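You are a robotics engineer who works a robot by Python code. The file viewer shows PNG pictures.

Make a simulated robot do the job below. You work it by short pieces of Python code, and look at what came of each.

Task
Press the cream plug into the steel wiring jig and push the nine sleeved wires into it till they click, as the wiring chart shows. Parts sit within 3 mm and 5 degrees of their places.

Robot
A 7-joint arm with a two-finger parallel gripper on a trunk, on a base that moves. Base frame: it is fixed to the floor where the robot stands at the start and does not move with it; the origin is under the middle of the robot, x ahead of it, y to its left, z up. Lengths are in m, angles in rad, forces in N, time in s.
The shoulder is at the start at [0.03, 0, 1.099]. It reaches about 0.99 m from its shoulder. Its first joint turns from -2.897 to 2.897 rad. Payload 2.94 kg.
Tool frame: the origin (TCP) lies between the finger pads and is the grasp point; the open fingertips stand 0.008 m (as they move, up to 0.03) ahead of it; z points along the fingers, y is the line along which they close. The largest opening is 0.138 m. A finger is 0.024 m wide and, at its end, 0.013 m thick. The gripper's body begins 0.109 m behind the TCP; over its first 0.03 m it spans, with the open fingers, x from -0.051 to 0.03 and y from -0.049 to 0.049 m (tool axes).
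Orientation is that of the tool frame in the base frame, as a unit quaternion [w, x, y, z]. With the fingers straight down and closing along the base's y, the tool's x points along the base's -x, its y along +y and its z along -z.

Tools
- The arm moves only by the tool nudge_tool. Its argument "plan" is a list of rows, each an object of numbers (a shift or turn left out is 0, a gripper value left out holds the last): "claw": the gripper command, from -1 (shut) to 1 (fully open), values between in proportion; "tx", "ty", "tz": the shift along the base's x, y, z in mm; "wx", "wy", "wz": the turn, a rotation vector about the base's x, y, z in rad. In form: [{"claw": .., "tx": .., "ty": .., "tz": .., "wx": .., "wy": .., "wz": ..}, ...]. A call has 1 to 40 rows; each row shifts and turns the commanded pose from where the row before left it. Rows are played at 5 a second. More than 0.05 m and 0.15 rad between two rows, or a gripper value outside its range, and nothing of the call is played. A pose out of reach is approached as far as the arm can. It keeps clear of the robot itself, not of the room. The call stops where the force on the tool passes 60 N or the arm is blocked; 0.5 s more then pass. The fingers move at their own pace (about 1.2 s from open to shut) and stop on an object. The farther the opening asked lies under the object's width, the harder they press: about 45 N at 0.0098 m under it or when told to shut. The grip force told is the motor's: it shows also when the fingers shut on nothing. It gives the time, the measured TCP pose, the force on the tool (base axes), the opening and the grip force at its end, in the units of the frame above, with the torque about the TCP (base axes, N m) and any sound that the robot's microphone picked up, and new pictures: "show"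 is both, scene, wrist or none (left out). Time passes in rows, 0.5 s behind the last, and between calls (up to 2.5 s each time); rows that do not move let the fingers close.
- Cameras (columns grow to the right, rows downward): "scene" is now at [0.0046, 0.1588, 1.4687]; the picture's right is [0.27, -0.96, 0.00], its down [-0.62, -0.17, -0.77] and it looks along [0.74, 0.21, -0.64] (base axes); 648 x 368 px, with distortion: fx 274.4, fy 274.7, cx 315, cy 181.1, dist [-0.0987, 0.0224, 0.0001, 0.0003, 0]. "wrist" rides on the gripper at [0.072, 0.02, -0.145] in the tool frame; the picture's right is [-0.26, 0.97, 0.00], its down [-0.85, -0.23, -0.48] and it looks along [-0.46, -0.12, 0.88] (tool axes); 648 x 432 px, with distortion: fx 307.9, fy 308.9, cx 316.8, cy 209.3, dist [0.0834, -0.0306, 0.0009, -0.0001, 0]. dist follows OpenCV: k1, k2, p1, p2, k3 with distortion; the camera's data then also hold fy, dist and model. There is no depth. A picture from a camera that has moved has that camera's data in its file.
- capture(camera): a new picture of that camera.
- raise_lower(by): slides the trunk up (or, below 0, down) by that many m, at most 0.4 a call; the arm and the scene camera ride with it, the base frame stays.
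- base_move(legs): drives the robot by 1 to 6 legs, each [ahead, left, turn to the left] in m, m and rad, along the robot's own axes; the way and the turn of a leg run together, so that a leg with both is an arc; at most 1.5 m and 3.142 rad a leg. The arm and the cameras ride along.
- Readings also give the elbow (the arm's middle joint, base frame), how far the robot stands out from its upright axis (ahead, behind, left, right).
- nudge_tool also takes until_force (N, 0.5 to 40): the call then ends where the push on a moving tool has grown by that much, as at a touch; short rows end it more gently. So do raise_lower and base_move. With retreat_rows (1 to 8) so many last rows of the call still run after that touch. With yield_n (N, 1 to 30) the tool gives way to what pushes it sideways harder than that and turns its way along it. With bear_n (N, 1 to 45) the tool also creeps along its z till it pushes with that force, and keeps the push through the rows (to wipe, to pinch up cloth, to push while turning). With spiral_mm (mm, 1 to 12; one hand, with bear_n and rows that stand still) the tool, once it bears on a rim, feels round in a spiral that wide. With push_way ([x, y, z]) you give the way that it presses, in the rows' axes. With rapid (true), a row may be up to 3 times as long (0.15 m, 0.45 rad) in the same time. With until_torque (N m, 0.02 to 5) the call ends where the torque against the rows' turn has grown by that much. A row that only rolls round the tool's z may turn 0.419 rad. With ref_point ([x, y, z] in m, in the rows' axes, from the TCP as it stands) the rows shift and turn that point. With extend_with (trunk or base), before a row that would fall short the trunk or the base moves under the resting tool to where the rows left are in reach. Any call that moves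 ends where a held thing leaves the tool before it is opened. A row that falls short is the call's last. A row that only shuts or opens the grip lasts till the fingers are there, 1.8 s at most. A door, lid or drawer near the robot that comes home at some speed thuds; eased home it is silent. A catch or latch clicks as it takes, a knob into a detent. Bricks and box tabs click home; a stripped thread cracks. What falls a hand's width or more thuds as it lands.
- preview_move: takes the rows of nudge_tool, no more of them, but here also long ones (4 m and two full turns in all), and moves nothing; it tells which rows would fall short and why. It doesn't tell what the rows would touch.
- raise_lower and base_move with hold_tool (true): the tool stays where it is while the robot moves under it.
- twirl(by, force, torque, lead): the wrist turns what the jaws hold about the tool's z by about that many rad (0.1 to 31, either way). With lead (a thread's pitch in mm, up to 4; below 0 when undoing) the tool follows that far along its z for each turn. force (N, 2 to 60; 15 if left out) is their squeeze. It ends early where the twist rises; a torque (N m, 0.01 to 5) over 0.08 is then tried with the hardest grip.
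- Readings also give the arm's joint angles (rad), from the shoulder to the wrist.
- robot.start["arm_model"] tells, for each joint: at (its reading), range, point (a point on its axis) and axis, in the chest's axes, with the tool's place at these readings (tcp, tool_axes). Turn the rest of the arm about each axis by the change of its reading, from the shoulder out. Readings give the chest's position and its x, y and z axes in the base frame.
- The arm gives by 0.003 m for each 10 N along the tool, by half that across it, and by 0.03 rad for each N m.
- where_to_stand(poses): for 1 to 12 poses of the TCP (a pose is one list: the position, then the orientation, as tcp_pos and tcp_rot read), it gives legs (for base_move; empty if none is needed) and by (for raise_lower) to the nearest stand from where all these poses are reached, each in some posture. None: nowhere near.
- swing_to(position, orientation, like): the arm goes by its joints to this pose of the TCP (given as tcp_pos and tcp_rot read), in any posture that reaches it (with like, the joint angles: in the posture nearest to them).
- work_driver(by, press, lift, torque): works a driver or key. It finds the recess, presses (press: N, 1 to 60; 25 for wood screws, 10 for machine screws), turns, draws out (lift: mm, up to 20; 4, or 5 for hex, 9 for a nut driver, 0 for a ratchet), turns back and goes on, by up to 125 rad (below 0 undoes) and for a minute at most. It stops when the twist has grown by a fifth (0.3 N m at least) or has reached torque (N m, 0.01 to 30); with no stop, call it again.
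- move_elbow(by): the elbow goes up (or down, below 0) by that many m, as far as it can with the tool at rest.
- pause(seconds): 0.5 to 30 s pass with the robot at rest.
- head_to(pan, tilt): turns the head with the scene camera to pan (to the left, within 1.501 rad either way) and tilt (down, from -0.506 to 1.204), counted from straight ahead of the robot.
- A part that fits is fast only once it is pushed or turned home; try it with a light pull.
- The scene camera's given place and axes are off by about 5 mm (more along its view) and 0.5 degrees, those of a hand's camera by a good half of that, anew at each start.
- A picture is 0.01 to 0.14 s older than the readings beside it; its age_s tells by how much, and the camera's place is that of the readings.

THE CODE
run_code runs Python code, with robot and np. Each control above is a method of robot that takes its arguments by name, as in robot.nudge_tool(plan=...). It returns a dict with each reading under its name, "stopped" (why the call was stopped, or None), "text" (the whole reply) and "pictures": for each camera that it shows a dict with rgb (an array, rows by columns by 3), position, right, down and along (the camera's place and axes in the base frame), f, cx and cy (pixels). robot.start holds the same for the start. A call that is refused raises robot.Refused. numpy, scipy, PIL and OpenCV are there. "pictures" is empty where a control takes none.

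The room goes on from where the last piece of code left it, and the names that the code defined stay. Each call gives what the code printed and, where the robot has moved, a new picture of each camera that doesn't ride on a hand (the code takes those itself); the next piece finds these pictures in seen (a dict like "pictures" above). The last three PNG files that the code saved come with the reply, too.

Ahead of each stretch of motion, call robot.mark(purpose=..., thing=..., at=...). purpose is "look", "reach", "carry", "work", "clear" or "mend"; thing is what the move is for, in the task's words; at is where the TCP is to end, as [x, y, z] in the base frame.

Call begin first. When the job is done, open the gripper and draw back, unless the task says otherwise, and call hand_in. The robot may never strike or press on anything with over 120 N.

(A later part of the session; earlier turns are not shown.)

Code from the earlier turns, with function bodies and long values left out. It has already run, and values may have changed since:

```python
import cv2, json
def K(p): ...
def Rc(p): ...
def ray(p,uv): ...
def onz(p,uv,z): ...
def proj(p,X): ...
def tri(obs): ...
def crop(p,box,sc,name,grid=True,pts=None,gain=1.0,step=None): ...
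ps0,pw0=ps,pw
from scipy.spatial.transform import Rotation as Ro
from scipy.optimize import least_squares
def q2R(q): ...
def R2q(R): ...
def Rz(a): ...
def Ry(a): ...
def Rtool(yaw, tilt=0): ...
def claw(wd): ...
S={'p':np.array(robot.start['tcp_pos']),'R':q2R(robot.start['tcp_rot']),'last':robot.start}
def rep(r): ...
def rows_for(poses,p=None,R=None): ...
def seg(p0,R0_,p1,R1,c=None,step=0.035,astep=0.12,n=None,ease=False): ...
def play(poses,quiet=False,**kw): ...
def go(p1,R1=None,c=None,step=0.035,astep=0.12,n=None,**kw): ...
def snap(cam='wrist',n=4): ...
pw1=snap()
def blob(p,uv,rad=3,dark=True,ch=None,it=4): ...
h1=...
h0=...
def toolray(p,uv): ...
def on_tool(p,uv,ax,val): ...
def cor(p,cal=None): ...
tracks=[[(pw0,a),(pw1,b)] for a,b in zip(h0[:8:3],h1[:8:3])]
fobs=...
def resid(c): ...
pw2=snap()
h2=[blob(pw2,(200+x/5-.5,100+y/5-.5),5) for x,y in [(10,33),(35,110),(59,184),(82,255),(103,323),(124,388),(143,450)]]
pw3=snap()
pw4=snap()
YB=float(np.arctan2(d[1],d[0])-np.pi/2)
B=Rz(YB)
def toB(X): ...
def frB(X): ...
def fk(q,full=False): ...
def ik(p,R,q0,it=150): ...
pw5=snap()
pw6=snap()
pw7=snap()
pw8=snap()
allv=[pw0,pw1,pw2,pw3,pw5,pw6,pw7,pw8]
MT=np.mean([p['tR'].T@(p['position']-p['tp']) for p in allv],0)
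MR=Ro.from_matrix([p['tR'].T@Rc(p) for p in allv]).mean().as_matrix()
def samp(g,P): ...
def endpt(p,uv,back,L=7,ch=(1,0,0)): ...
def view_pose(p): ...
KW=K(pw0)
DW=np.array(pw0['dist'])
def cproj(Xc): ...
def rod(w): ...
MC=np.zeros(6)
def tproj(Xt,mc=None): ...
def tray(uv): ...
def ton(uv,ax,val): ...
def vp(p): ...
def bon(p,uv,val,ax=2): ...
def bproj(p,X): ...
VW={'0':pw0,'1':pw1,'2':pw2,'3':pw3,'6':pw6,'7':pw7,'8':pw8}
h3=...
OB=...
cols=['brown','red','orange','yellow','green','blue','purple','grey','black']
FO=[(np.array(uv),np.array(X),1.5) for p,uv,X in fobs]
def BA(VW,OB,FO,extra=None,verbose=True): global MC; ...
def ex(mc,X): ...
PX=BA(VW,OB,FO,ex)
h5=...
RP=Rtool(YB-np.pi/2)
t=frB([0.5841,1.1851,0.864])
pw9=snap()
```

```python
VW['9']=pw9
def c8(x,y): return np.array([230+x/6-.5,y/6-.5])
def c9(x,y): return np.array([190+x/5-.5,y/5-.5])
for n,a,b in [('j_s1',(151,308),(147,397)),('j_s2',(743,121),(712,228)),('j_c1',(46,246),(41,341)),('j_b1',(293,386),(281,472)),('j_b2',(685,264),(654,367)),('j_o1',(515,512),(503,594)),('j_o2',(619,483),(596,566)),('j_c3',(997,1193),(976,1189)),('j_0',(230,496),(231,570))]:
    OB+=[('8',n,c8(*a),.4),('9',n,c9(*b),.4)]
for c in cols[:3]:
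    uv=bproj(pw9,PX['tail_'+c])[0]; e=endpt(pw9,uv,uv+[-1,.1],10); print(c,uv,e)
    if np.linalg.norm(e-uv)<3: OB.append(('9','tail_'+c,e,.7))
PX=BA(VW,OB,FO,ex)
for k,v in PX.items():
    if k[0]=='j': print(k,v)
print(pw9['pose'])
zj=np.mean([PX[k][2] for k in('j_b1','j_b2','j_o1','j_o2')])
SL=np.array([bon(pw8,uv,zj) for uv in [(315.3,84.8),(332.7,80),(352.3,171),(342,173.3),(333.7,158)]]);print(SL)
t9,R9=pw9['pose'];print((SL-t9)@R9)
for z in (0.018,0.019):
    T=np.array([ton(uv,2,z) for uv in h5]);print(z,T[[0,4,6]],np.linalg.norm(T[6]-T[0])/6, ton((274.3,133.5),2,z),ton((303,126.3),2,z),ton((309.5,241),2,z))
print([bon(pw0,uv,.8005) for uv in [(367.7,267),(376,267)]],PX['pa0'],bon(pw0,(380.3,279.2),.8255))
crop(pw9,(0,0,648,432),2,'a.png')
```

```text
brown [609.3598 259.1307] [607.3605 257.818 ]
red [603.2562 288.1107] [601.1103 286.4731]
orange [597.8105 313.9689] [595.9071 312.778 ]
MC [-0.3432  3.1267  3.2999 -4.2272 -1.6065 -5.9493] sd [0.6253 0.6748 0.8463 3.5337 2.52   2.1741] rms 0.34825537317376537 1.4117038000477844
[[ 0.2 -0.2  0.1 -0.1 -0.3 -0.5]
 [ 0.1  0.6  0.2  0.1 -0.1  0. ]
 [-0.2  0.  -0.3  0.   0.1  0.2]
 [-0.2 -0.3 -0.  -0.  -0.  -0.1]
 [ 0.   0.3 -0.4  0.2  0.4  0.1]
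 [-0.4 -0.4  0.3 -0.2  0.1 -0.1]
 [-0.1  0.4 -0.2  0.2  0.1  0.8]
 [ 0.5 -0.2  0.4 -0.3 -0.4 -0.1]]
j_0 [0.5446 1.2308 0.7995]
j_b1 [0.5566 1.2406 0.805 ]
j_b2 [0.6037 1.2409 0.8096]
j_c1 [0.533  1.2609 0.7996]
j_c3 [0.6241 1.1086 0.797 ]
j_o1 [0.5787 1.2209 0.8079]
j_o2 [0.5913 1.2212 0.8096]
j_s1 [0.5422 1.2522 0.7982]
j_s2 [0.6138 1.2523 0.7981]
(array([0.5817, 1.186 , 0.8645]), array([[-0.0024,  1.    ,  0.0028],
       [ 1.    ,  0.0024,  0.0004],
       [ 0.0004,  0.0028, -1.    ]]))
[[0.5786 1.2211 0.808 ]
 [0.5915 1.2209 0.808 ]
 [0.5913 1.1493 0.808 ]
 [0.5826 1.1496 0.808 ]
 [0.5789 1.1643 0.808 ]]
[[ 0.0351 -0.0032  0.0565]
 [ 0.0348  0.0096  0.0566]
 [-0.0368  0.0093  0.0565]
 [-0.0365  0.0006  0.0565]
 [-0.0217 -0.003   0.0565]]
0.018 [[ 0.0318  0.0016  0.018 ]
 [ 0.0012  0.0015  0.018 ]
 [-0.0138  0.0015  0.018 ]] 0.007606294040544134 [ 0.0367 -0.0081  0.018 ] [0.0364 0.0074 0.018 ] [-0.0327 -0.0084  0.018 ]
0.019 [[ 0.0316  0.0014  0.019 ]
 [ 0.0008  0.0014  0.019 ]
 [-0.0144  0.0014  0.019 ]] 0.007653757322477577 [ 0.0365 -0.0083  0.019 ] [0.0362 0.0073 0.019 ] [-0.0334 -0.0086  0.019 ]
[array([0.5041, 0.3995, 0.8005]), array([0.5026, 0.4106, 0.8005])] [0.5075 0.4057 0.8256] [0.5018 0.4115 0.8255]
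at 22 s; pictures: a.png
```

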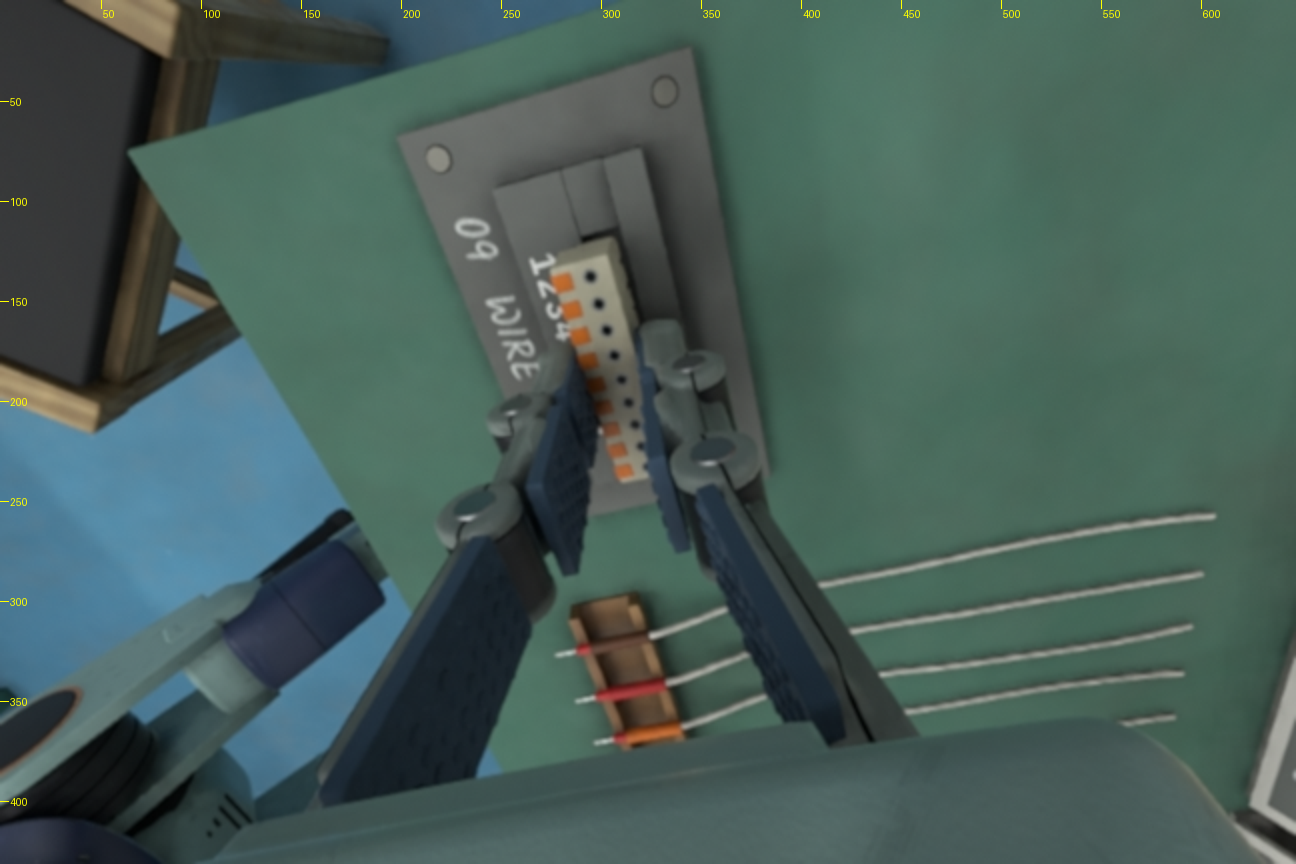

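```python
for c,uv in zip(cols,[(277,327.5),(287.5,350.5),(297,371)]): OB.append(('9','tip_'+c,endpt(pw9,uv,np.add(uv,(1,-.2)),7),.4))
def ex2(mc,X): return np.r_[ex(mc,X),(X['j_s1'][2]-.8045)/.001,(X['j_s2'][2]-.8045)/.001,[(X['tip_'+c][2]-X['tip_green'][2])/.0003 for c in cols]]
PX=BA(VW,OB,FO,ex2)
for k,v in PX.items():
    if k[0]=='j' or k[:3]=='tip': print(k,v)
print(pw9['pose'])
zj=np.mean([PX[k][2] for k in('j_b2','j_o1','j_o2')])
SL=np.array([bon(pw8,uv,zj) for uv in [(315.3,84.8),(332.7,80),(352.3,171),(342,173.3),(333.7,158)]]);print(SL)
t9,R9=pw9['pose'];print((SL-t9)@R9)
```

```text
MC [-0.3165  3.0836  3.1048 -4.6386 -1.5038 -5.6587] sd [0.6225 0.6741 0.8331 3.4951 2.4773 2.1396] rms 0.3524643897843831 1.334170553763272
[[ 0.2 -0.2  0.1 -0.1 -0.3 -0.4]
 [ 0.2  0.5  0.2  0.1 -0.1  0. ]
 [-0.2  0.  -0.3  0.   0.1  0.2]
 [-0.2 -0.3 -0.  -0.  -0.  -0.1]
 [ 0.   0.3 -0.6  0.2  0.3  0. ]
 [-0.4 -0.4  0.4 -0.3  0.2  0. ]
 [ 0.1  0.5 -0.3  0.2  0.   0.4]
 [ 0.3 -0.3  0.6 -0.2 -0.4  0.2]]
j_0 [0.5455 1.2312 0.8036]
j_b1 [0.5573 1.2409 0.8093]
j_b2 [0.6035 1.2412 0.8144]
j_c1 [0.5341 1.2608 0.8039]
j_c3 [0.6237 1.1103 0.7999]
j_o1 [0.579  1.2215 0.812 ]
j_o2 [0.5914 1.2219 0.8138]
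j_s1 [0.5436 1.2523 0.8043]
j_s2 [0.6134 1.2524 0.8044]
tip_black [0.5142 0.7991 0.8103]
tip_blue [0.5142 0.8926 0.8103]
tip_brown [0.5136 1.0475 0.8103]
tip_green [0.5141 0.9237 0.8103]
tip_grey [0.5143 0.8303 0.8103]
tip_orange [0.5137 0.9853 0.8103]
tip_purple [0.5142 0.8614 0.8103]
tip_red [0.5135 1.0163 0.8103]
tip_yellow [0.5139 0.9546 0.8103]
(array([0.5815, 1.1859, 0.8647]), array([[-0.0027,  1.    ,  0.0028],
       [ 1.    ,  0.0027,  0.0006],
       [ 0.0005,  0.0028, -1.    ]]))
[[0.5789 1.2219 0.8134]
 [0.5915 1.2217 0.8134]
 [0.5913 1.1517 0.8134]
 [0.5828 1.1519 0.8134]
 [0.5792 1.1663 0.8134]]
[[ 0.0359 -0.0026  0.0513]
 [ 0.0357  0.01    0.0514]
 [-0.0343  0.0096  0.0513]
 [-0.0341  0.001   0.0513]
 [-0.0196 -0.0025  0.0513]]
at 22 s; pictures: none, as the robot has not moved
```

```python
def cur(r=None):
    r=r or S['last']; return toB(r['tcp_pos'])
p0=S['p']+frB([0.0023,-0.0005,-0.003])
robot.mark(purpose='work',thing='cream plug',at=(p0+[0,0,-0.0145]).tolist())
r=play([(p0,RP),(p0+[0,0,-0.002],RP)]+seg(p0+[0,0,-0.002],RP,p0+[0,0,-0.016],RP,n=7),until_force=8)
print(r['text'],cur(),toB(p0))
pw10=snap(); print(view_pose(pw10))
crop(pw10,(170,20,410,280),5,'a.png',gain=1.5)
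```

```text
{'stopped': "stopped in row 6: the force on the tool changed by as much as was asked; the commanded pose now lies on the row's line, as far along as the tool got", 't': 23.9, 'tcp_pos': [0.9941, 0.8717, 0.8587], 'tcp_rot': [0.001, 0.83, 0.557, 0.002], 'force': [-0.8, 0.5, 0.6], 'ft_torque': [0.04, -0.05, 0.0], 'gripper_width': 0.0161, 'gripper_force': 45.0, 'joint angles': [-0.873, 0.771, -0.155, 1.264, 0.119, 1.114, 2.281]}
{"joints allow a turn about the tool's z of": [1.047, -5.934], 'stopped in row 6': "the force on the tool changed by as much as was asked; the commanded pose now lies on the row's line, as far along as the tool got"}
t: 23.9
tcp_pos: [0.9941, 0.8717, 0.8587]
tcp_rot: [0.001, 0.83, 0.557, 0.002]
force: [-0.8, 0.5, 0.6]
ft_torque: [0.04, -0.05, 0.0]
gripper_width: 0.0161
gripper_force: 45.0
joint angles: [-0.873, 0.771, -0.155, 1.264, 0.119, 1.114, 2.281]
elbow: [0.6831, 0.7633, 1.2534]
joints allow a turn about the tool's z of: [1.047, -5.934]
trunk travel left (down, up): [-0.24, 0.214]
robot x, y, heading: [0.4091, 0.6548, -0.392]
stands out: [0.509, 0.283, 0.521, 0.283]
chest position: [0.4093, 0.6528, 1.0204]
chest axes: [[0.9259, -0.3779, 0.0001], [0.3779, 0.9259, 0.0], [-0.0001, 0.0, 1.0]]
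head pan, tilt: [0.353, 0.798]
stopped in row 6: the force on the tool changed by as much as was asked; the commanded pose now lies on the row's line, as far along as the tool got [0.5861 1.1852 0.8587] [0.5864 1.1846 0.861 ]
(array([0.5855, 1.1856, 0.859 ]), array([[-0.0031,  1.    ,  0.0026],
       [ 1.    ,  0.0031,  0.0018],
       [ 0.0018,  0.0027, -1.    ]]))
at 24 s; pictures: scene, a.png
```

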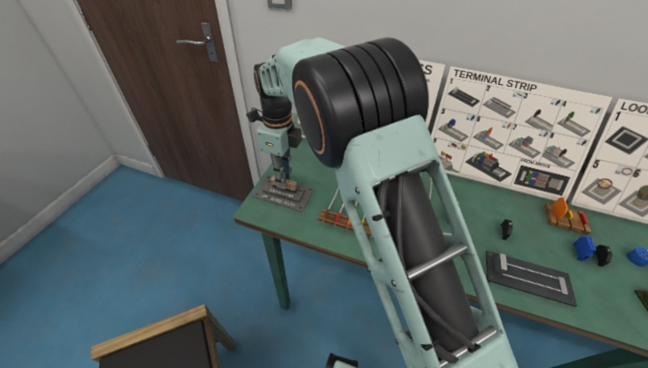

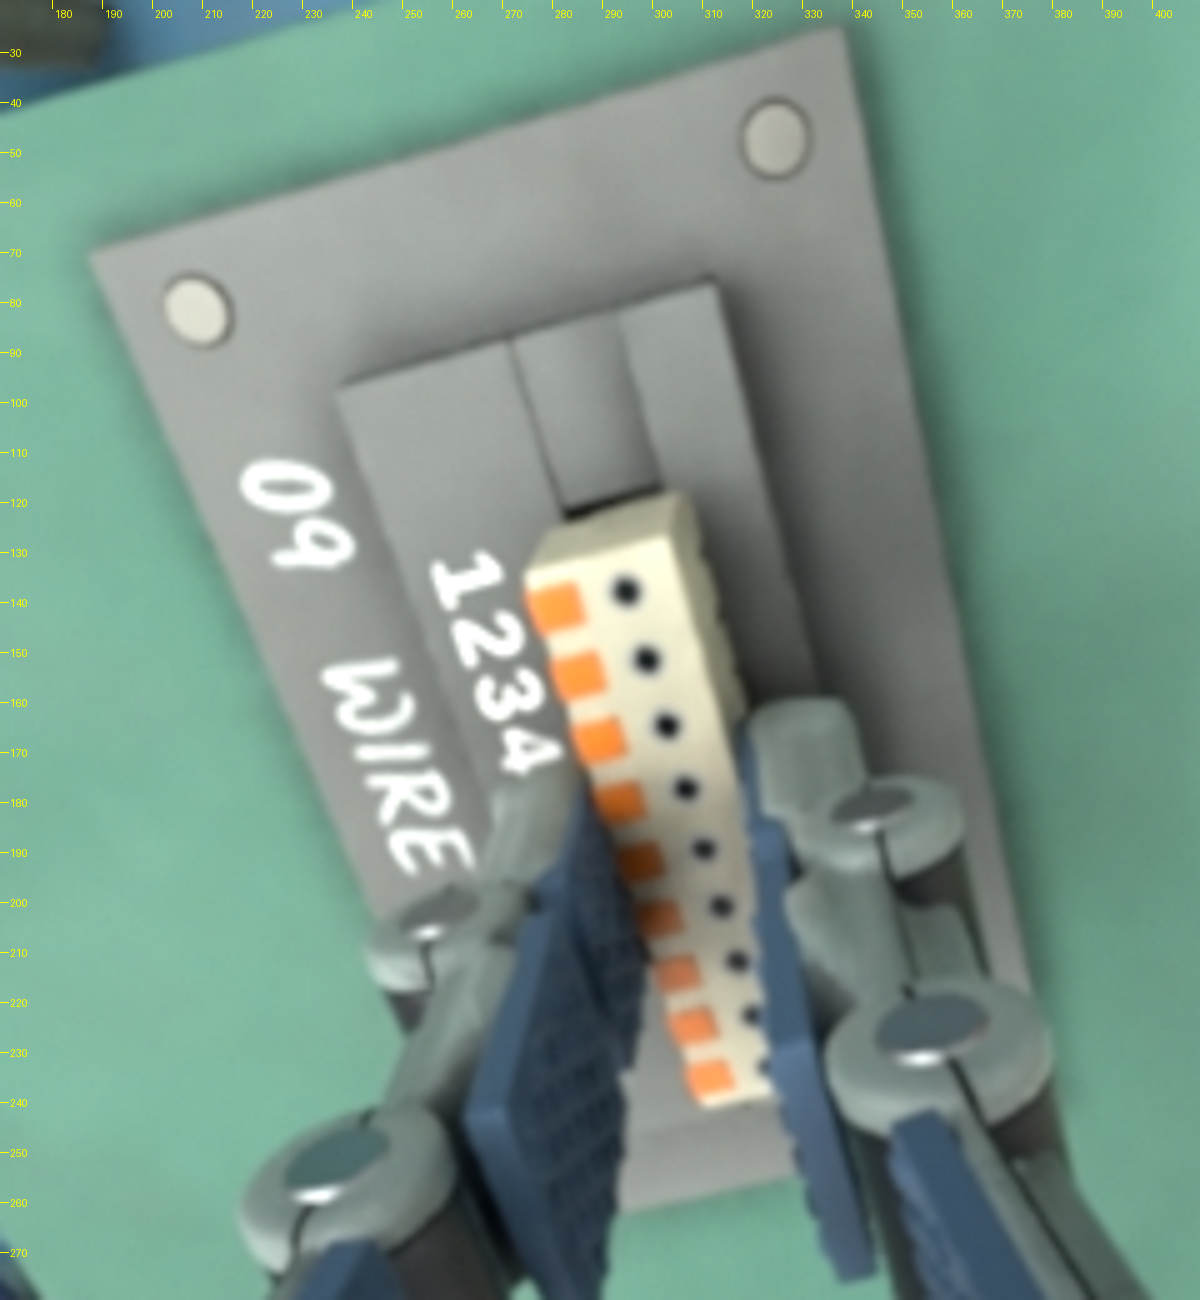

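```python
pw10b=snap(); print(np.abs(pw10b['rgb']-pw10['rgb']).mean(), pw10b['position'],pw10['position'])
VW['10']=pw10
def c10(x,y): return np.array([170+x/5-.5,20+y/5-.5])
for n,a in [('j_s1',(198,310)),('j_s2',(775,138)),('j_c1',(86,253)),('j_b1',(335,389)),('j_b2',(715,282)),('j_o1',(563,511)),('j_o2',(660,482)),('j_0',(286,491))]:
    OB+=[('10',n,c10(*a),.4)]
def ex2(mc,X): return np.r_[ex(mc,X),(X['j_s1'][2]-.8047)/.0005,(X['j_s2'][2]-.8047)/.0005,[(X[k][2]-.815)/.0005 for k in('j_b1','j_b2','j_o1','j_o2')],[(X['tip_'+c][2]-X['tip_green'][2])/.0003 for c in cols]]
PX=BA(VW,OB,FO,ex2)
print(pw10['pose'],pw9['pose'][0])
SL=np.array([bon(pw8,uv,.815) for uv in [(315.3,84.8),(332.7,80),(352.3,171),(342,173.3),(333.7,158)]]);print(SL)
t9,R9=pw10['pose'];print((SL-t9)@R9)
for p in (pw10,pw10b): print(blob(p,c10(198,310),9,False),blob(p,h5[0],4.5))
print(h5[0])
crop(pw10b,(265,105,325,175),16,'a.png',gain=1.4)
```

```text
4.243593476127876 [1.039  0.9321 1.0051] [1.039  0.9321 1.0051]
MC [-0.2306  3.1403  2.886  -4.4977 -1.6136 -5.7101] sd [0.6222 0.6709 0.8271 3.4138 2.4657 2.0738] rms 0.38066056206429427 1.3087076623907972
[[ 0.2 -0.2  0.1 -0.  -0.3 -0.4]
 [ 0.2  0.5  0.2  0.1 -0.1  0. ]
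 [-0.2  0.  -0.3  0.   0.1  0.2]
 [-0.2 -0.3 -0.  -0.  -0.  -0.1]
 [ 0.   0.3 -0.6  0.3  0.3  0. ]
 [-0.4 -0.4  0.4 -0.3  0.2  0. ]
 [ 0.   0.5 -0.4 -0.2  0.2  0.3]
 [ 0.1 -0.4  0.6  0.1 -0.3  0.7]
 [ 0.2 -0.   0.1  0.  -0.1 -0.4]]
(array([0.5857, 1.1856, 0.8591]), array([[-0.0027,  1.    ,  0.0028],
       [ 1.    ,  0.0027,  0.0019],
       [ 0.0019,  0.0028, -1.    ]])) [0.5813 1.1859 0.8648]
[[0.5789 1.2221 0.815 ]
 [0.5915 1.2219 0.815 ]
 [0.5913 1.1523 0.815 ]
 [0.5828 1.1526 0.815 ]
 [0.5792 1.1669 0.815 ]]
[[ 0.0364 -0.0068  0.0442]
 [ 0.0362  0.0057  0.0442]
 [-0.0334  0.0053  0.0441]
 [-0.0331 -0.0032  0.0441]
 [-0.0188 -0.0067  0.0441]]
[208.6144  81.6669] [294.85   137.8557]
[208.6335  81.6508] [294.8496 137.8799]
[294.839  137.8711]
at 24 s; pictures: a.png
```

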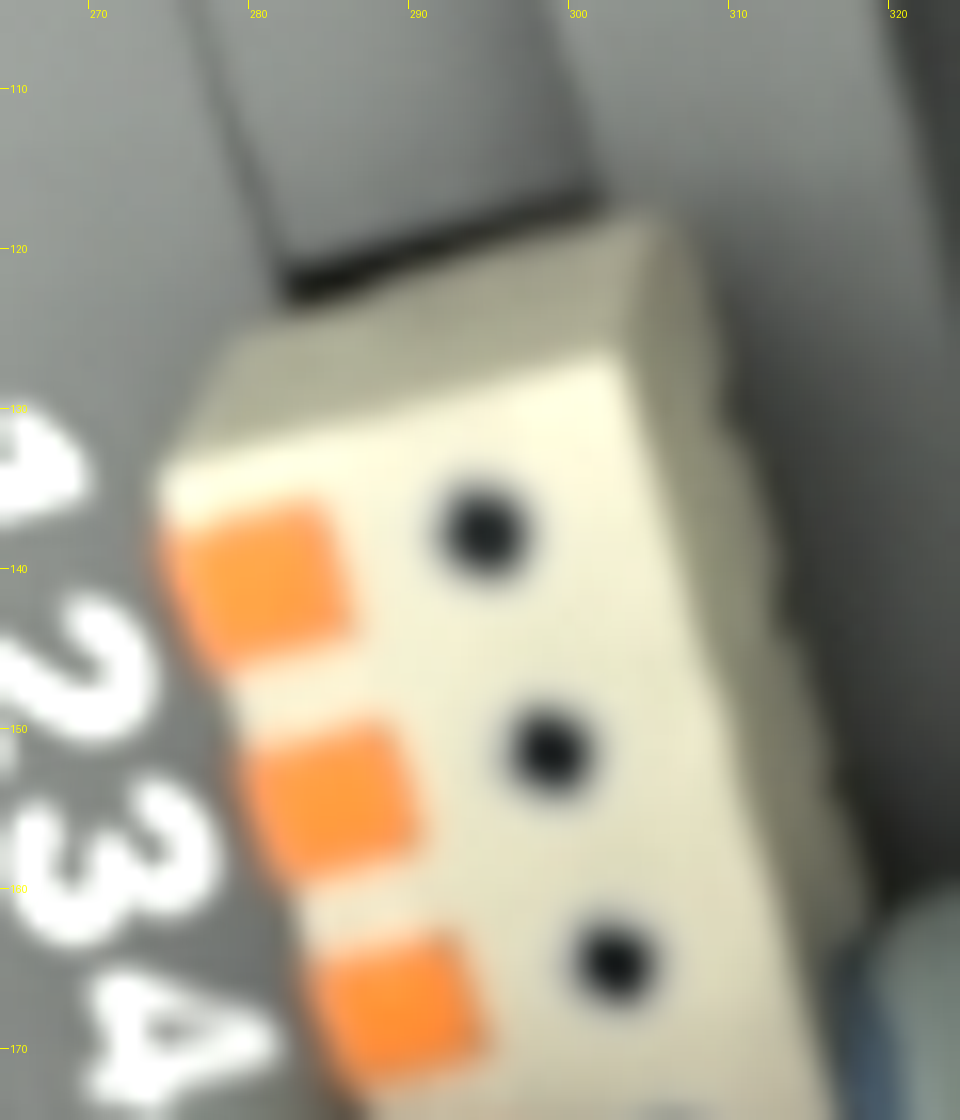

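```python
def rel(dB,n=1,c=None,hold=0,w=None,**kw):
    p1=S['p']+frB(dB); R1=S['R'] if w is None else rod(frB(w))@S['R']
    return play(seg(S['p'],S['R'],p1,R1,c,n=n)+[(p1,R1)]*hold,**kw)
r=rel([-0.0019,0,0.0003],quiet=True); print(cur(),r['force'],r['t'])
a0=blob(pw10,c10(198,310),9,False)
for i in range(3):
    p=snap(n=1); a=blob(p,a0+[3,0],9,False); print(a,(ton(a,2,0.0544)-ton(a0,2,0.0544))*1000,view_pose(p)[0])
pw11=snap()
crop(pw11,(265,105,325,175),12,'a.png',gain=1.4)
```

```text
[0.584  1.1862 0.858 ] [-0.4, -0.4, -0.1] 24.5
[210.9194  81.8952] [-0.4333  1.2362  0.    ] [0.5845 1.1862 0.8576]
[210.9323  81.8779] [-0.4267  1.2474  0.    ] [0.5845 1.1862 0.8576]
[210.9201  81.8781] [-0.425   1.2406  0.    ] [0.5845 1.1862 0.8576]
at 24 s; pictures: scene, a.png
```

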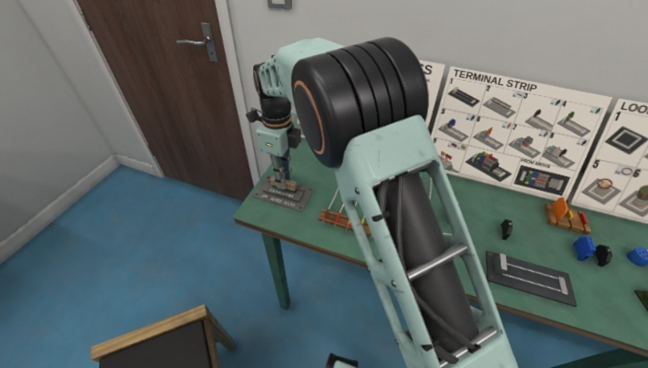

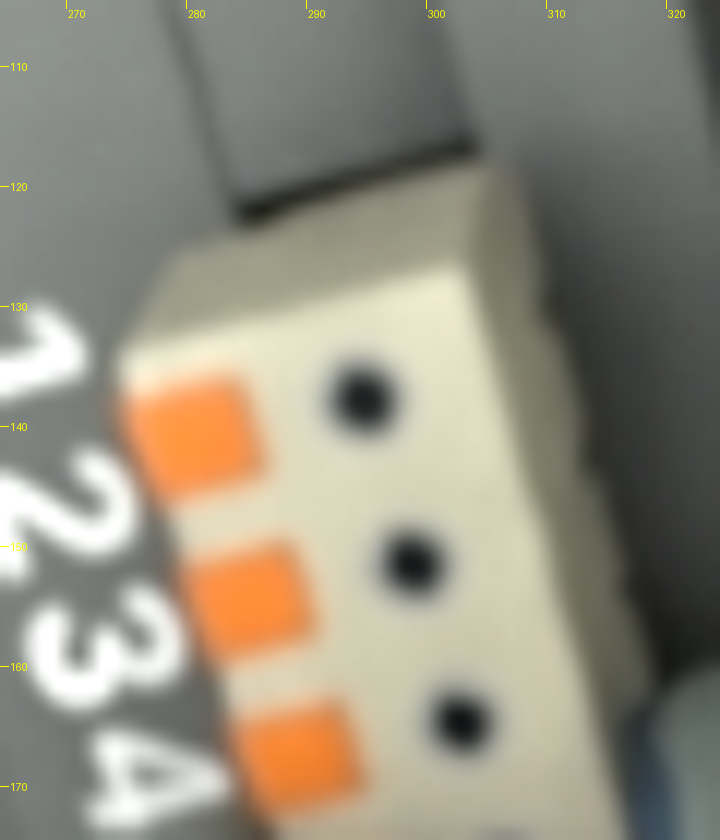

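```python
robot.mark(purpose='work',thing='cream plug',at=frB([0.584,1.1858,0.8475]).tolist())
r=play([(S['p'],S['R'])]*3,bear_n=30,spiral_mm=2,quiet=True)
print(r['text'],cur())
pw12=snap(); print(view_pose(pw12))
crop(pw12,(170,20,410,280),5,'a.png',gain=1.5)
```

```text
t: 29.5
tcp_pos: [0.9927, 0.8726, 0.8516]
tcp_rot: [-0.018, 0.83, 0.558, 0.022]
force: [-0.3, -1.3, 5.6]
mean force: [-0.89, -0.76, 9.35]
ft_torque: [0.1, 0.0, -0.02]
gripper_width: 0.0161
gripper_force: 44.5
joint angles: [-0.843, 0.752, -0.133, 1.319, 0.157, 1.047, 2.241]
elbow: [0.6812, 0.7582, 1.2579]
joints allow a turn about the tool's z of: [1.047, -5.934]
the tool went since the first touch: [-0.0003, 0.0004, -0.0072]
trunk travel left (down, up): [-0.24, 0.214]
robot x, y, heading: [0.4091, 0.6548, -0.392]
stands out: [0.511, 0.283, 0.513, 0.283]
chest position: [0.409, 0.6527, 1.0201]
chest axes: [[0.9259, -0.3778, 0.0004], [0.3778, 0.9259, 0.0004], [-0.0006, -0.0002, 1.0]]
head pan, tilt: [0.353, 0.798]
stopped in row 3: it sank and bears again, or is held from two sides; the commanded pose is now the measured one [0.5844 1.1855 0.8516]
(array([0.5834, 1.1863, 0.8511]), array([[-0.0048,  1.    , -0.0059],
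       [ 0.9984,  0.0051,  0.0566],
       [ 0.0566, -0.0056, -0.9984]]))
at 29 s; pictures: scene, a.png
```

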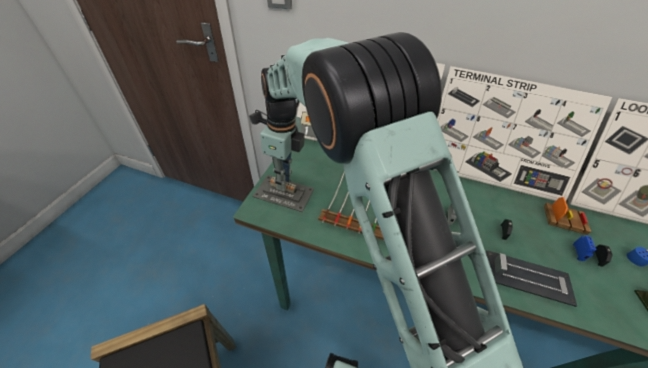

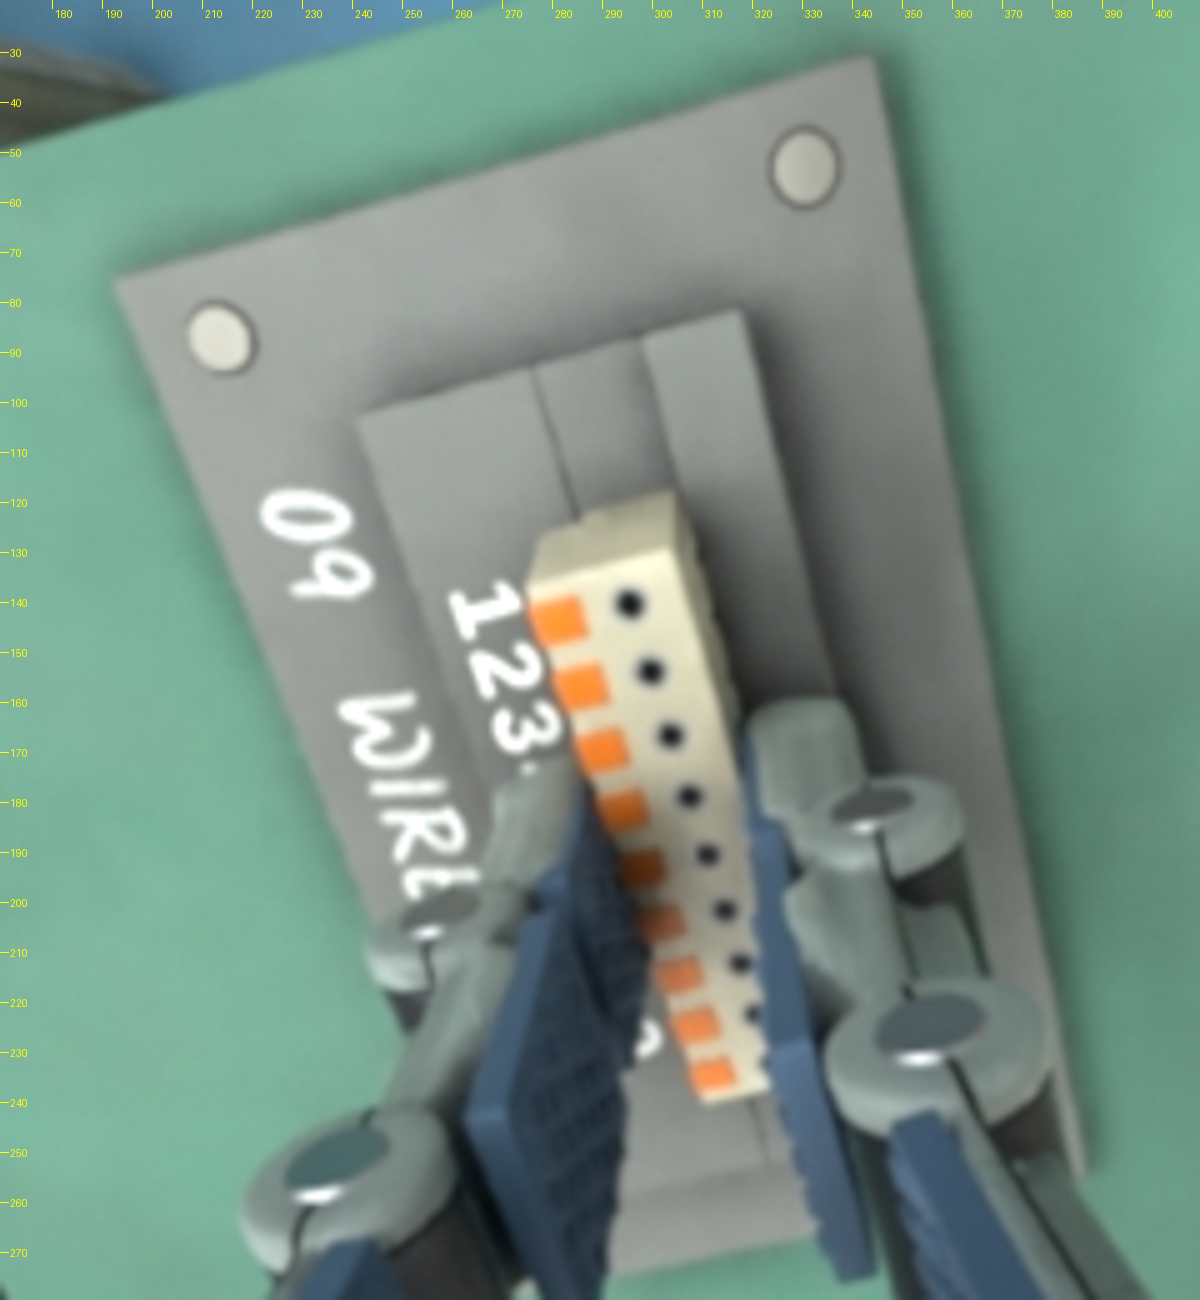

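```python
VW['12']=pw12
for n,a in [('j_s1',(221,338)),('j_s2',(805,167)),('j_c1',(111,282)),('j_b1',(354,418)),('j_b2',(742,308)),('j_c3',(1089,1175)),('j_0',(307,518))]:
    OB+=[('12',n,c10(*a),.4)]
PX=BA(VW,OB,FO,ex2)
print(pw12['pose'])
def fit_row(p,uvs,idx):
    uvs=np.array(uvs);k=(4-np.array(idx))*0.00762
    def pts(x):
        d=np.array([x[3],1,x[4]]);d/=np.linalg.norm(d);return x[:3]+k[:,None]*d
    so=least_squares(lambda x:(bproj(p,pts(x))-uvs).ravel(),[.585,1.186,.83,0,0],x_scale=1e-3)
    return so.x,np.sqrt((so.fun**2).mean()),np.sqrt(np.diag(np.linalg.inv(so.jac.T@so.jac)))*.05
h12=[blob(pw12,c10(*a),4.5) for a in [(629,604),(650,671),(670,735),(689,796),(707,855),(724,910)]]
print(fit_row(pw12,h12,range(6)))
print(fit_row(pw10,h5[:6],range(6)))
print(fit_row(pw3,h3,range(9)))
crop(pw12,(265,105,345,265),8,'a.png',gain=1.4)
ps12=snap('scene',8); crop(ps12,(255,165,315,215),20,'b.png',gain=1.3)
```

```text
MC [-0.1578  3.1961  2.8294 -4.0487 -1.7244 -6.025 ] sd [0.6194 0.6666 0.824  3.3604 2.4548 2.0421] rms 0.3874119009508928 1.4624842924782655
[[ 0.2 -0.2  0.1 -0.  -0.3 -0.4]
 [ 0.1  0.6  0.2  0.1 -0.1  0. ]
 [-0.2  0.  -0.3  0.   0.1  0.2]
 [-0.2 -0.3 -0.  -0.  -0.  -0.1]
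 [ 0.   0.3 -0.6  0.3  0.3  0. ]
 [-0.4 -0.4  0.3 -0.3  0.2  0. ]
 [-0.1  0.5 -0.5 -0.1  0.2  0.4]
 [-0.  -0.4  0.5  0.  -0.3  0.7]
 [ 0.1  0.   0.   0.  -0.2 -0.3]
 [ 0.3  0.   0.4 -0.1 -0.  -0.2]]
(array([0.5837, 1.1864, 0.8515]), array([[-0.0046,  1.    , -0.0058],
       [ 0.9984,  0.0049,  0.0565],
       [ 0.0566, -0.0056, -0.9984]]))
(array([ 0.5855,  1.1882,  0.8347, -0.0022,  0.1255]), np.float64(0.023702578295413623), array([0.0001, 0.0003, 0.0008, 0.0021, 0.0131]))
(array([ 0.5874,  1.1875,  0.8425, -0.    ,  0.0158]), np.float64(0.04187599525149812), array([0.0001, 0.0003, 0.0006, 0.0019, 0.0129]))
(array([      1.1061,       0.3172,       1.0725, -174264.9253,
         -6071.4101]), np.float64(1.9328314241948172), array([       0.0132,        0.0014,        0.0017, 12924106.7273,
         450219.0109]))
at 29 s; pictures: a.png, b.png
```

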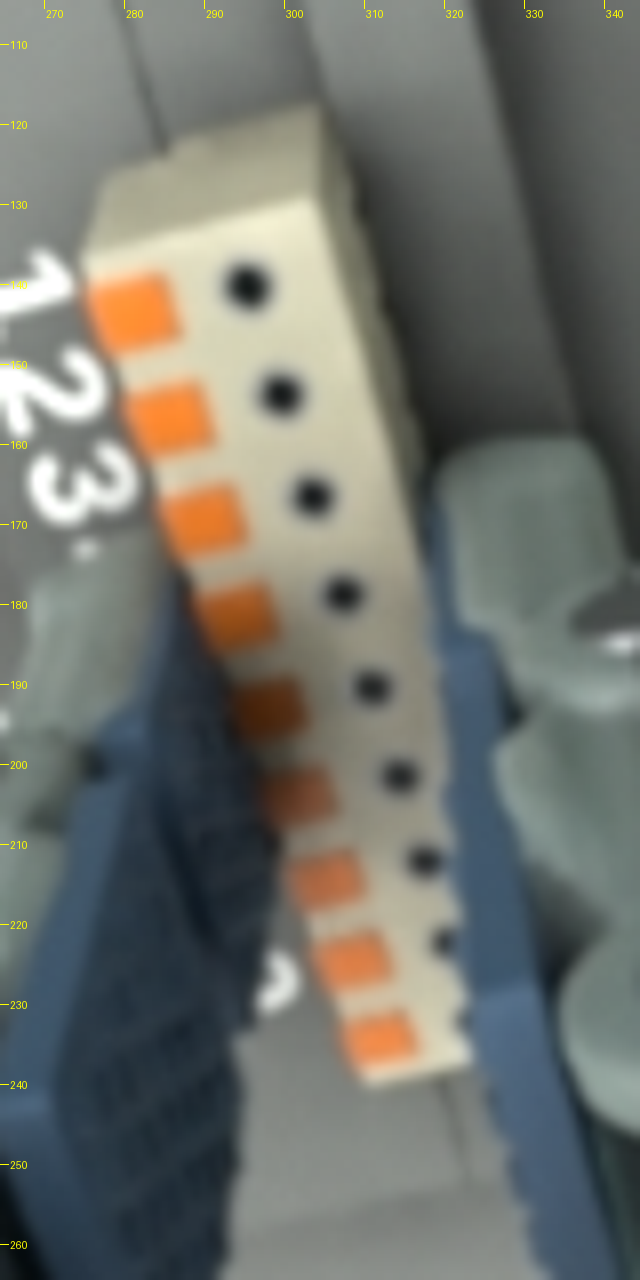

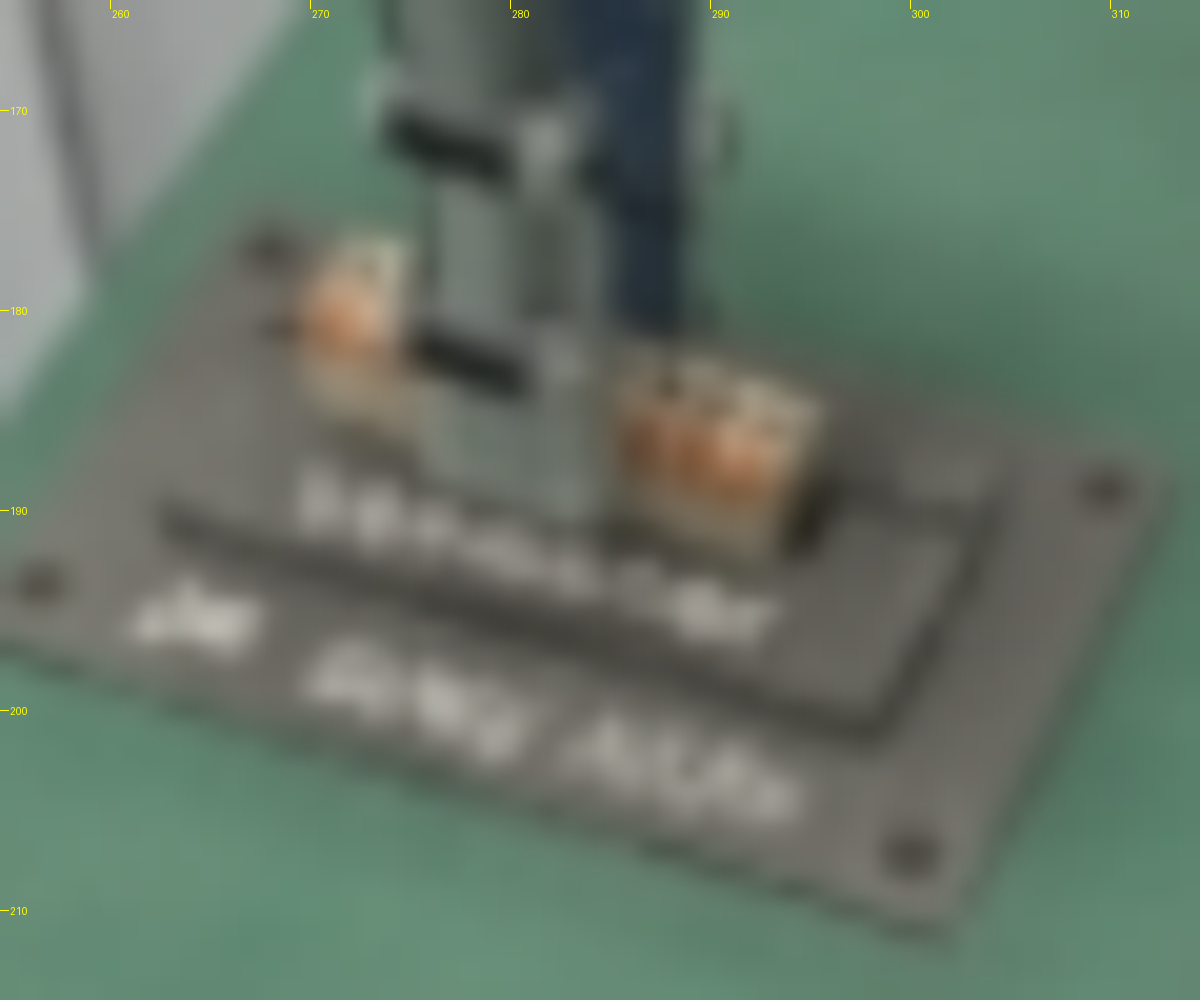

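```python
def ex2(mc,X): return np.r_[ex(mc,X),(X['j_s1'][2]-.8047)/.0005,(X['j_s2'][2]-.8047)/.0005,[(X[k][2]-.815)/.0005 for k in('j_b2',)],[(X['tip_'+c][2]-X['tip_green'][2])/.0003 for c in cols]]
PX=BA(VW,OB,FO,ex2,False)
for k,v in PX.items():
    if k[0]=='j': print(k,v)
print(np.array([bon(pw8,uv,.8115) for uv in [(315.3,84.8),(332.7,80),(352.3,171),(342,173.3),(333.7,158)]]))
print('foot left corner',bon(pw12,(304.3,117.3),.8115),bon(pw12,(286,122.2),.8115))
robot.mark(purpose='mend',thing='cream plug',at=frB([0.584,1.1865,0.848]).tolist())
p0=S['p'].copy()
r=play([(p0+frB([0,-0.0005,0.0018]),S['R']),(p0+frB([0,-0.0025,0.002]),S['R']),(p0+frB([0,-0.0045,0.002]),S['R']),(p0+frB([0,-0.0045,0.002]),S['R'])],quiet=True)
print(r['stopped'],cur(),r['force'],r['ft_torque'])
pw13=snap()
crop(pw13,(170,20,410,280),5,'a.png',gain=1.5)
```

```text
j_0 [0.5455 1.2312 0.8048]
j_b1 [0.5572 1.241  0.8111]
j_b2 [0.6031 1.2413 0.815 ]
j_c1 [0.5339 1.2608 0.8048]
j_c3 [0.6234 1.1103 0.7996]
j_o1 [0.5788 1.2216 0.8122]
j_o2 [0.591  1.2219 0.8129]
j_s1 [0.5434 1.2523 0.8046]
j_s2 [0.613  1.2525 0.8047]
[[0.5786 1.2217 0.8115]
 [0.5913 1.2215 0.8115]
 [0.5911 1.1509 0.8115]
 [0.5825 1.1512 0.8115]
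 [0.5789 1.1657 0.8115]]
foot left corner [0.5905 1.2246 0.8115] [0.5793 1.2246 0.8115]
None [0.5841 1.1818 0.8524] [0.3, 0.2, 0.8] [0.01, -0.01, -0.01]
at 31 s; pictures: scene, a.png
```

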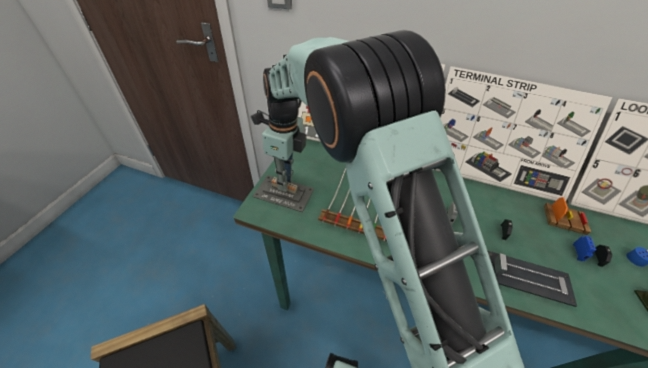

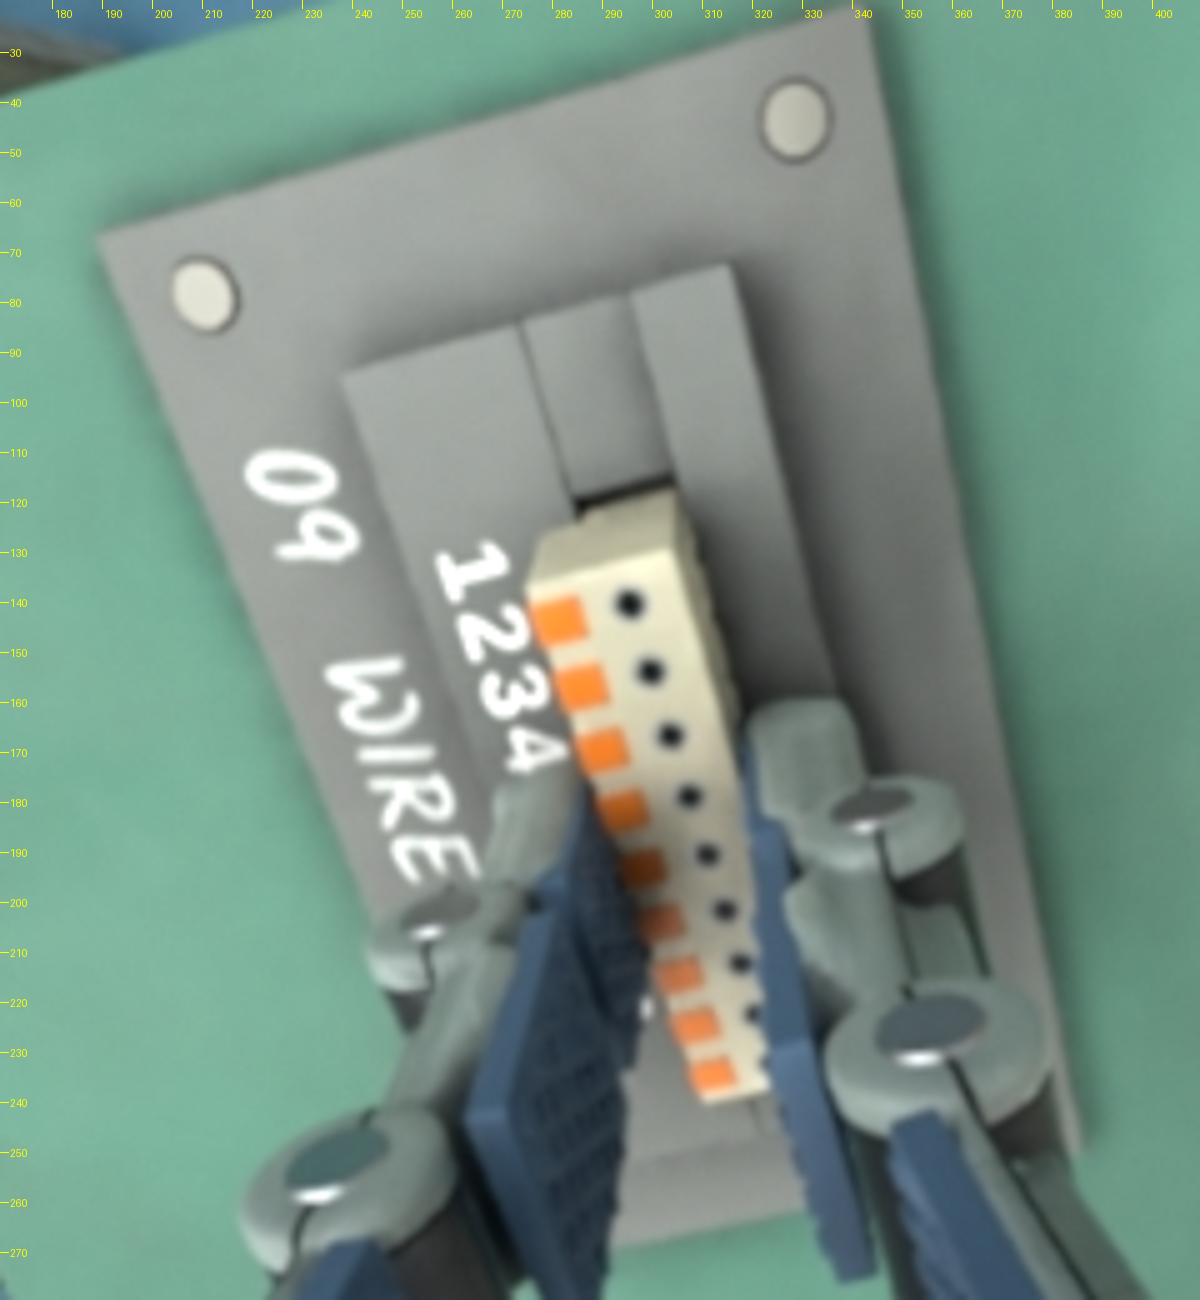

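```python
robot.mark(purpose='work',thing='cream plug',at=frB([0.584,1.1865,0.848]).tolist())
p0=S['p'].copy();R_0=S['R'].copy(); toe=p0+frB([0,-0.0304,-0.0476])
P=[]
for i in range(1,5):
    Q=rod(frB([-0.11*i/4,0,0])); P.append((toe+Q@(p0-toe)+[0,0,-0.0004*i],Q@R_0))
P+=seg(P[-1][0],P[-1][1],P[-1][0]+[0,0,-0.010],P[-1][1],n=5)
r=play(P,until_force=25,quiet=True); print(r['text'],cur())
pw14=snap(); print(view_pose(pw14))
crop(pw14,(170,20,410,280),5,'a.png',gain=1.5)
```

```text
t: 32.6
tcp_pos: [0.9935, 0.8736, 0.8465]
tcp_rot: [0.014, 0.829, 0.558, -0.027]
force: [-4.6, -0.9, 22.0]
ft_torque: [-0.22, 0.2, 0.02]
gripper_width: 0.0161
gripper_force: 44.9
joint angles: [-0.895, 0.833, -0.173, 1.192, 0.098, 1.176, 2.307]
elbow: [0.6934, 0.7809, 1.2387]
joints allow a turn about the tool's z of: [1.047, -5.934]
trunk travel left (down, up): [-0.24, 0.214]
robot x, y, heading: [0.409, 0.6548, -0.392]
stands out: [0.509, 0.283, 0.532, 0.283]
chest position: [0.4064, 0.6529, 1.0188]
chest axes: [[0.9258, -0.3779, 0.0021], [0.3779, 0.9258, 0.0019], [-0.0026, -0.0009, 1.0]]
head pan, tilt: [0.353, 0.798]
heard: snap [0.5848 1.1867 0.8465]
(array([0.5841, 1.1872, 0.8471]), array([[-0.005 ,  1.    , -0.0072],
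       [ 0.9982,  0.0046, -0.0599],
       [-0.0599, -0.0075, -0.9982]]))
at 33 s; pictures: scene, a.png
```

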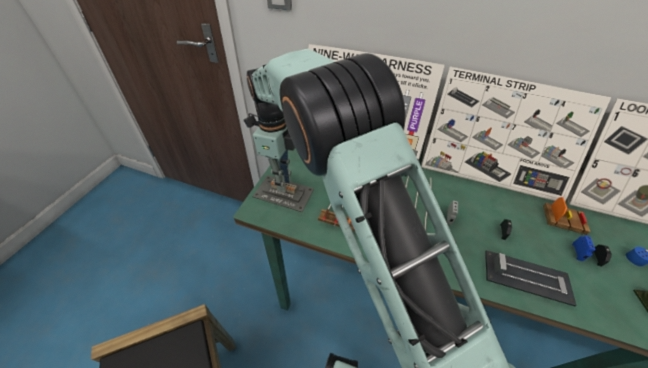

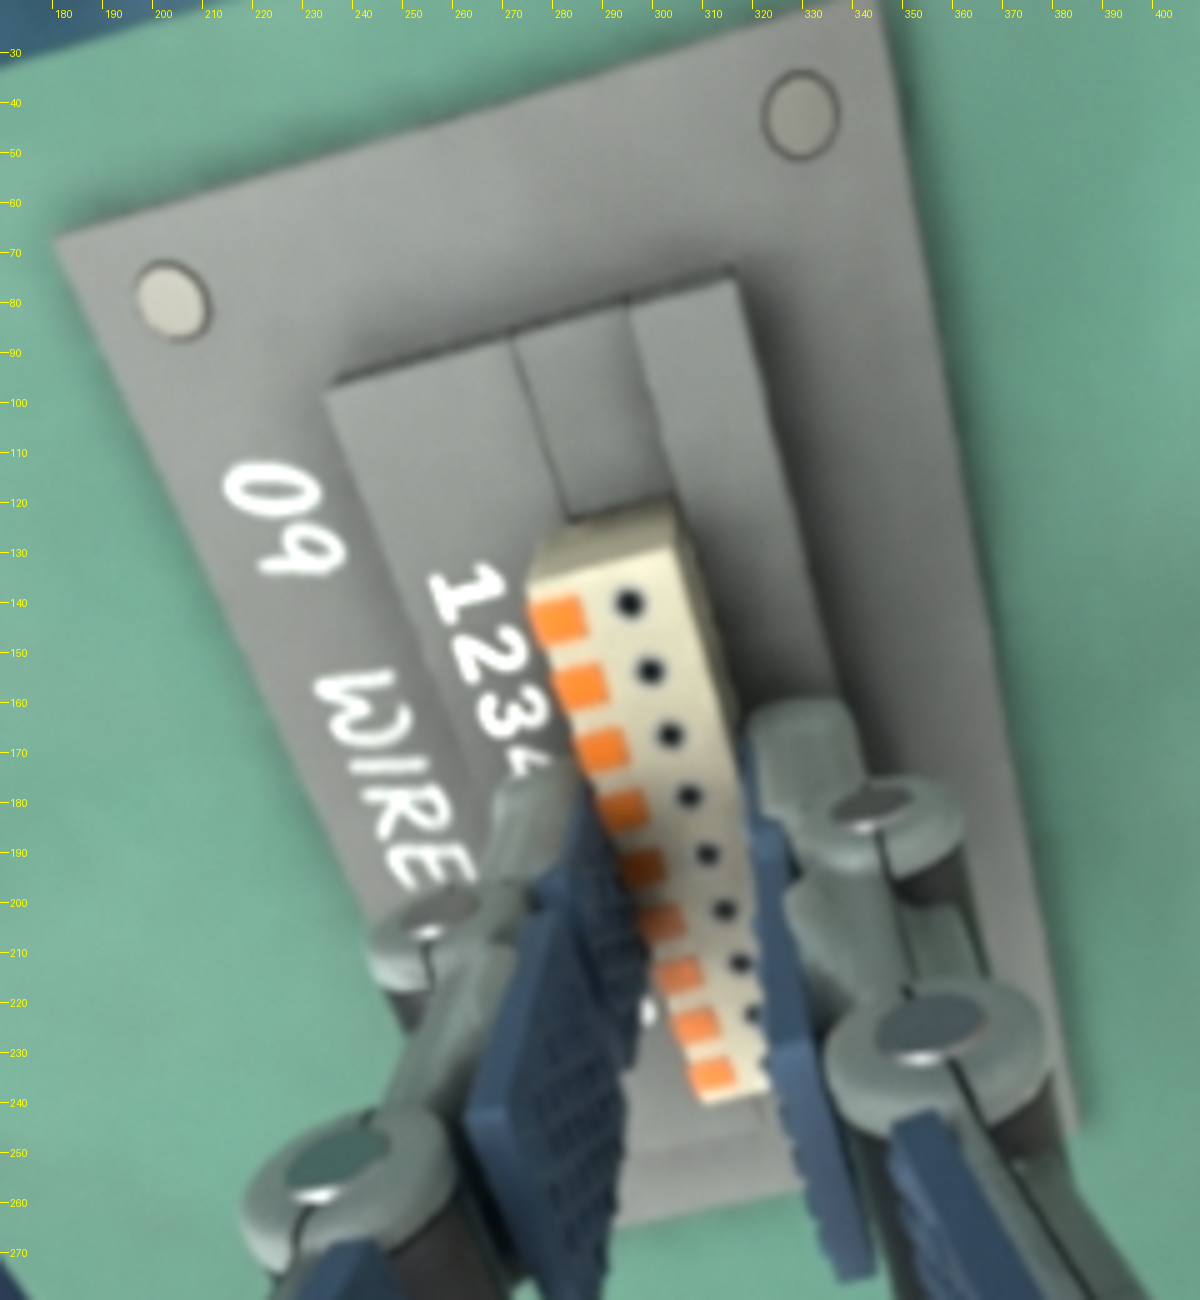

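```python
print(toB(S['p']))
robot.mark(purpose='work',thing='cream plug',at=frB([0.584,1.1865,0.848]).tolist())
r=rel([0,0,0.0092],n=2,hold=2,quiet=True); print(r['stopped'],cur(),r['force'],r.get('mean force'),r.get('heard'))
pw15=snap(); print(view_pose(pw15))
for p in(pw14,pw15): print(blob(p,c10(173,301),9,False),blob(p,h12[0],4.5))
```

```text
[0.5844 1.186  0.8384]
None [0.5848 1.1867 0.8465] [-3.0, -1.2, 5.8] [-3.55, -1.29, 5.05] None
(array([0.5841, 1.1871, 0.8472]), array([[-0.0051,  1.    , -0.0081],
       [ 0.9981,  0.0046, -0.0611],
       [-0.061 , -0.0084, -0.9981]]))
[203.5724  79.7994] [295.5136 140.2503]
[203.5769  79.7775] [295.4979 140.2463]
at 34 s; pictures: scene
```

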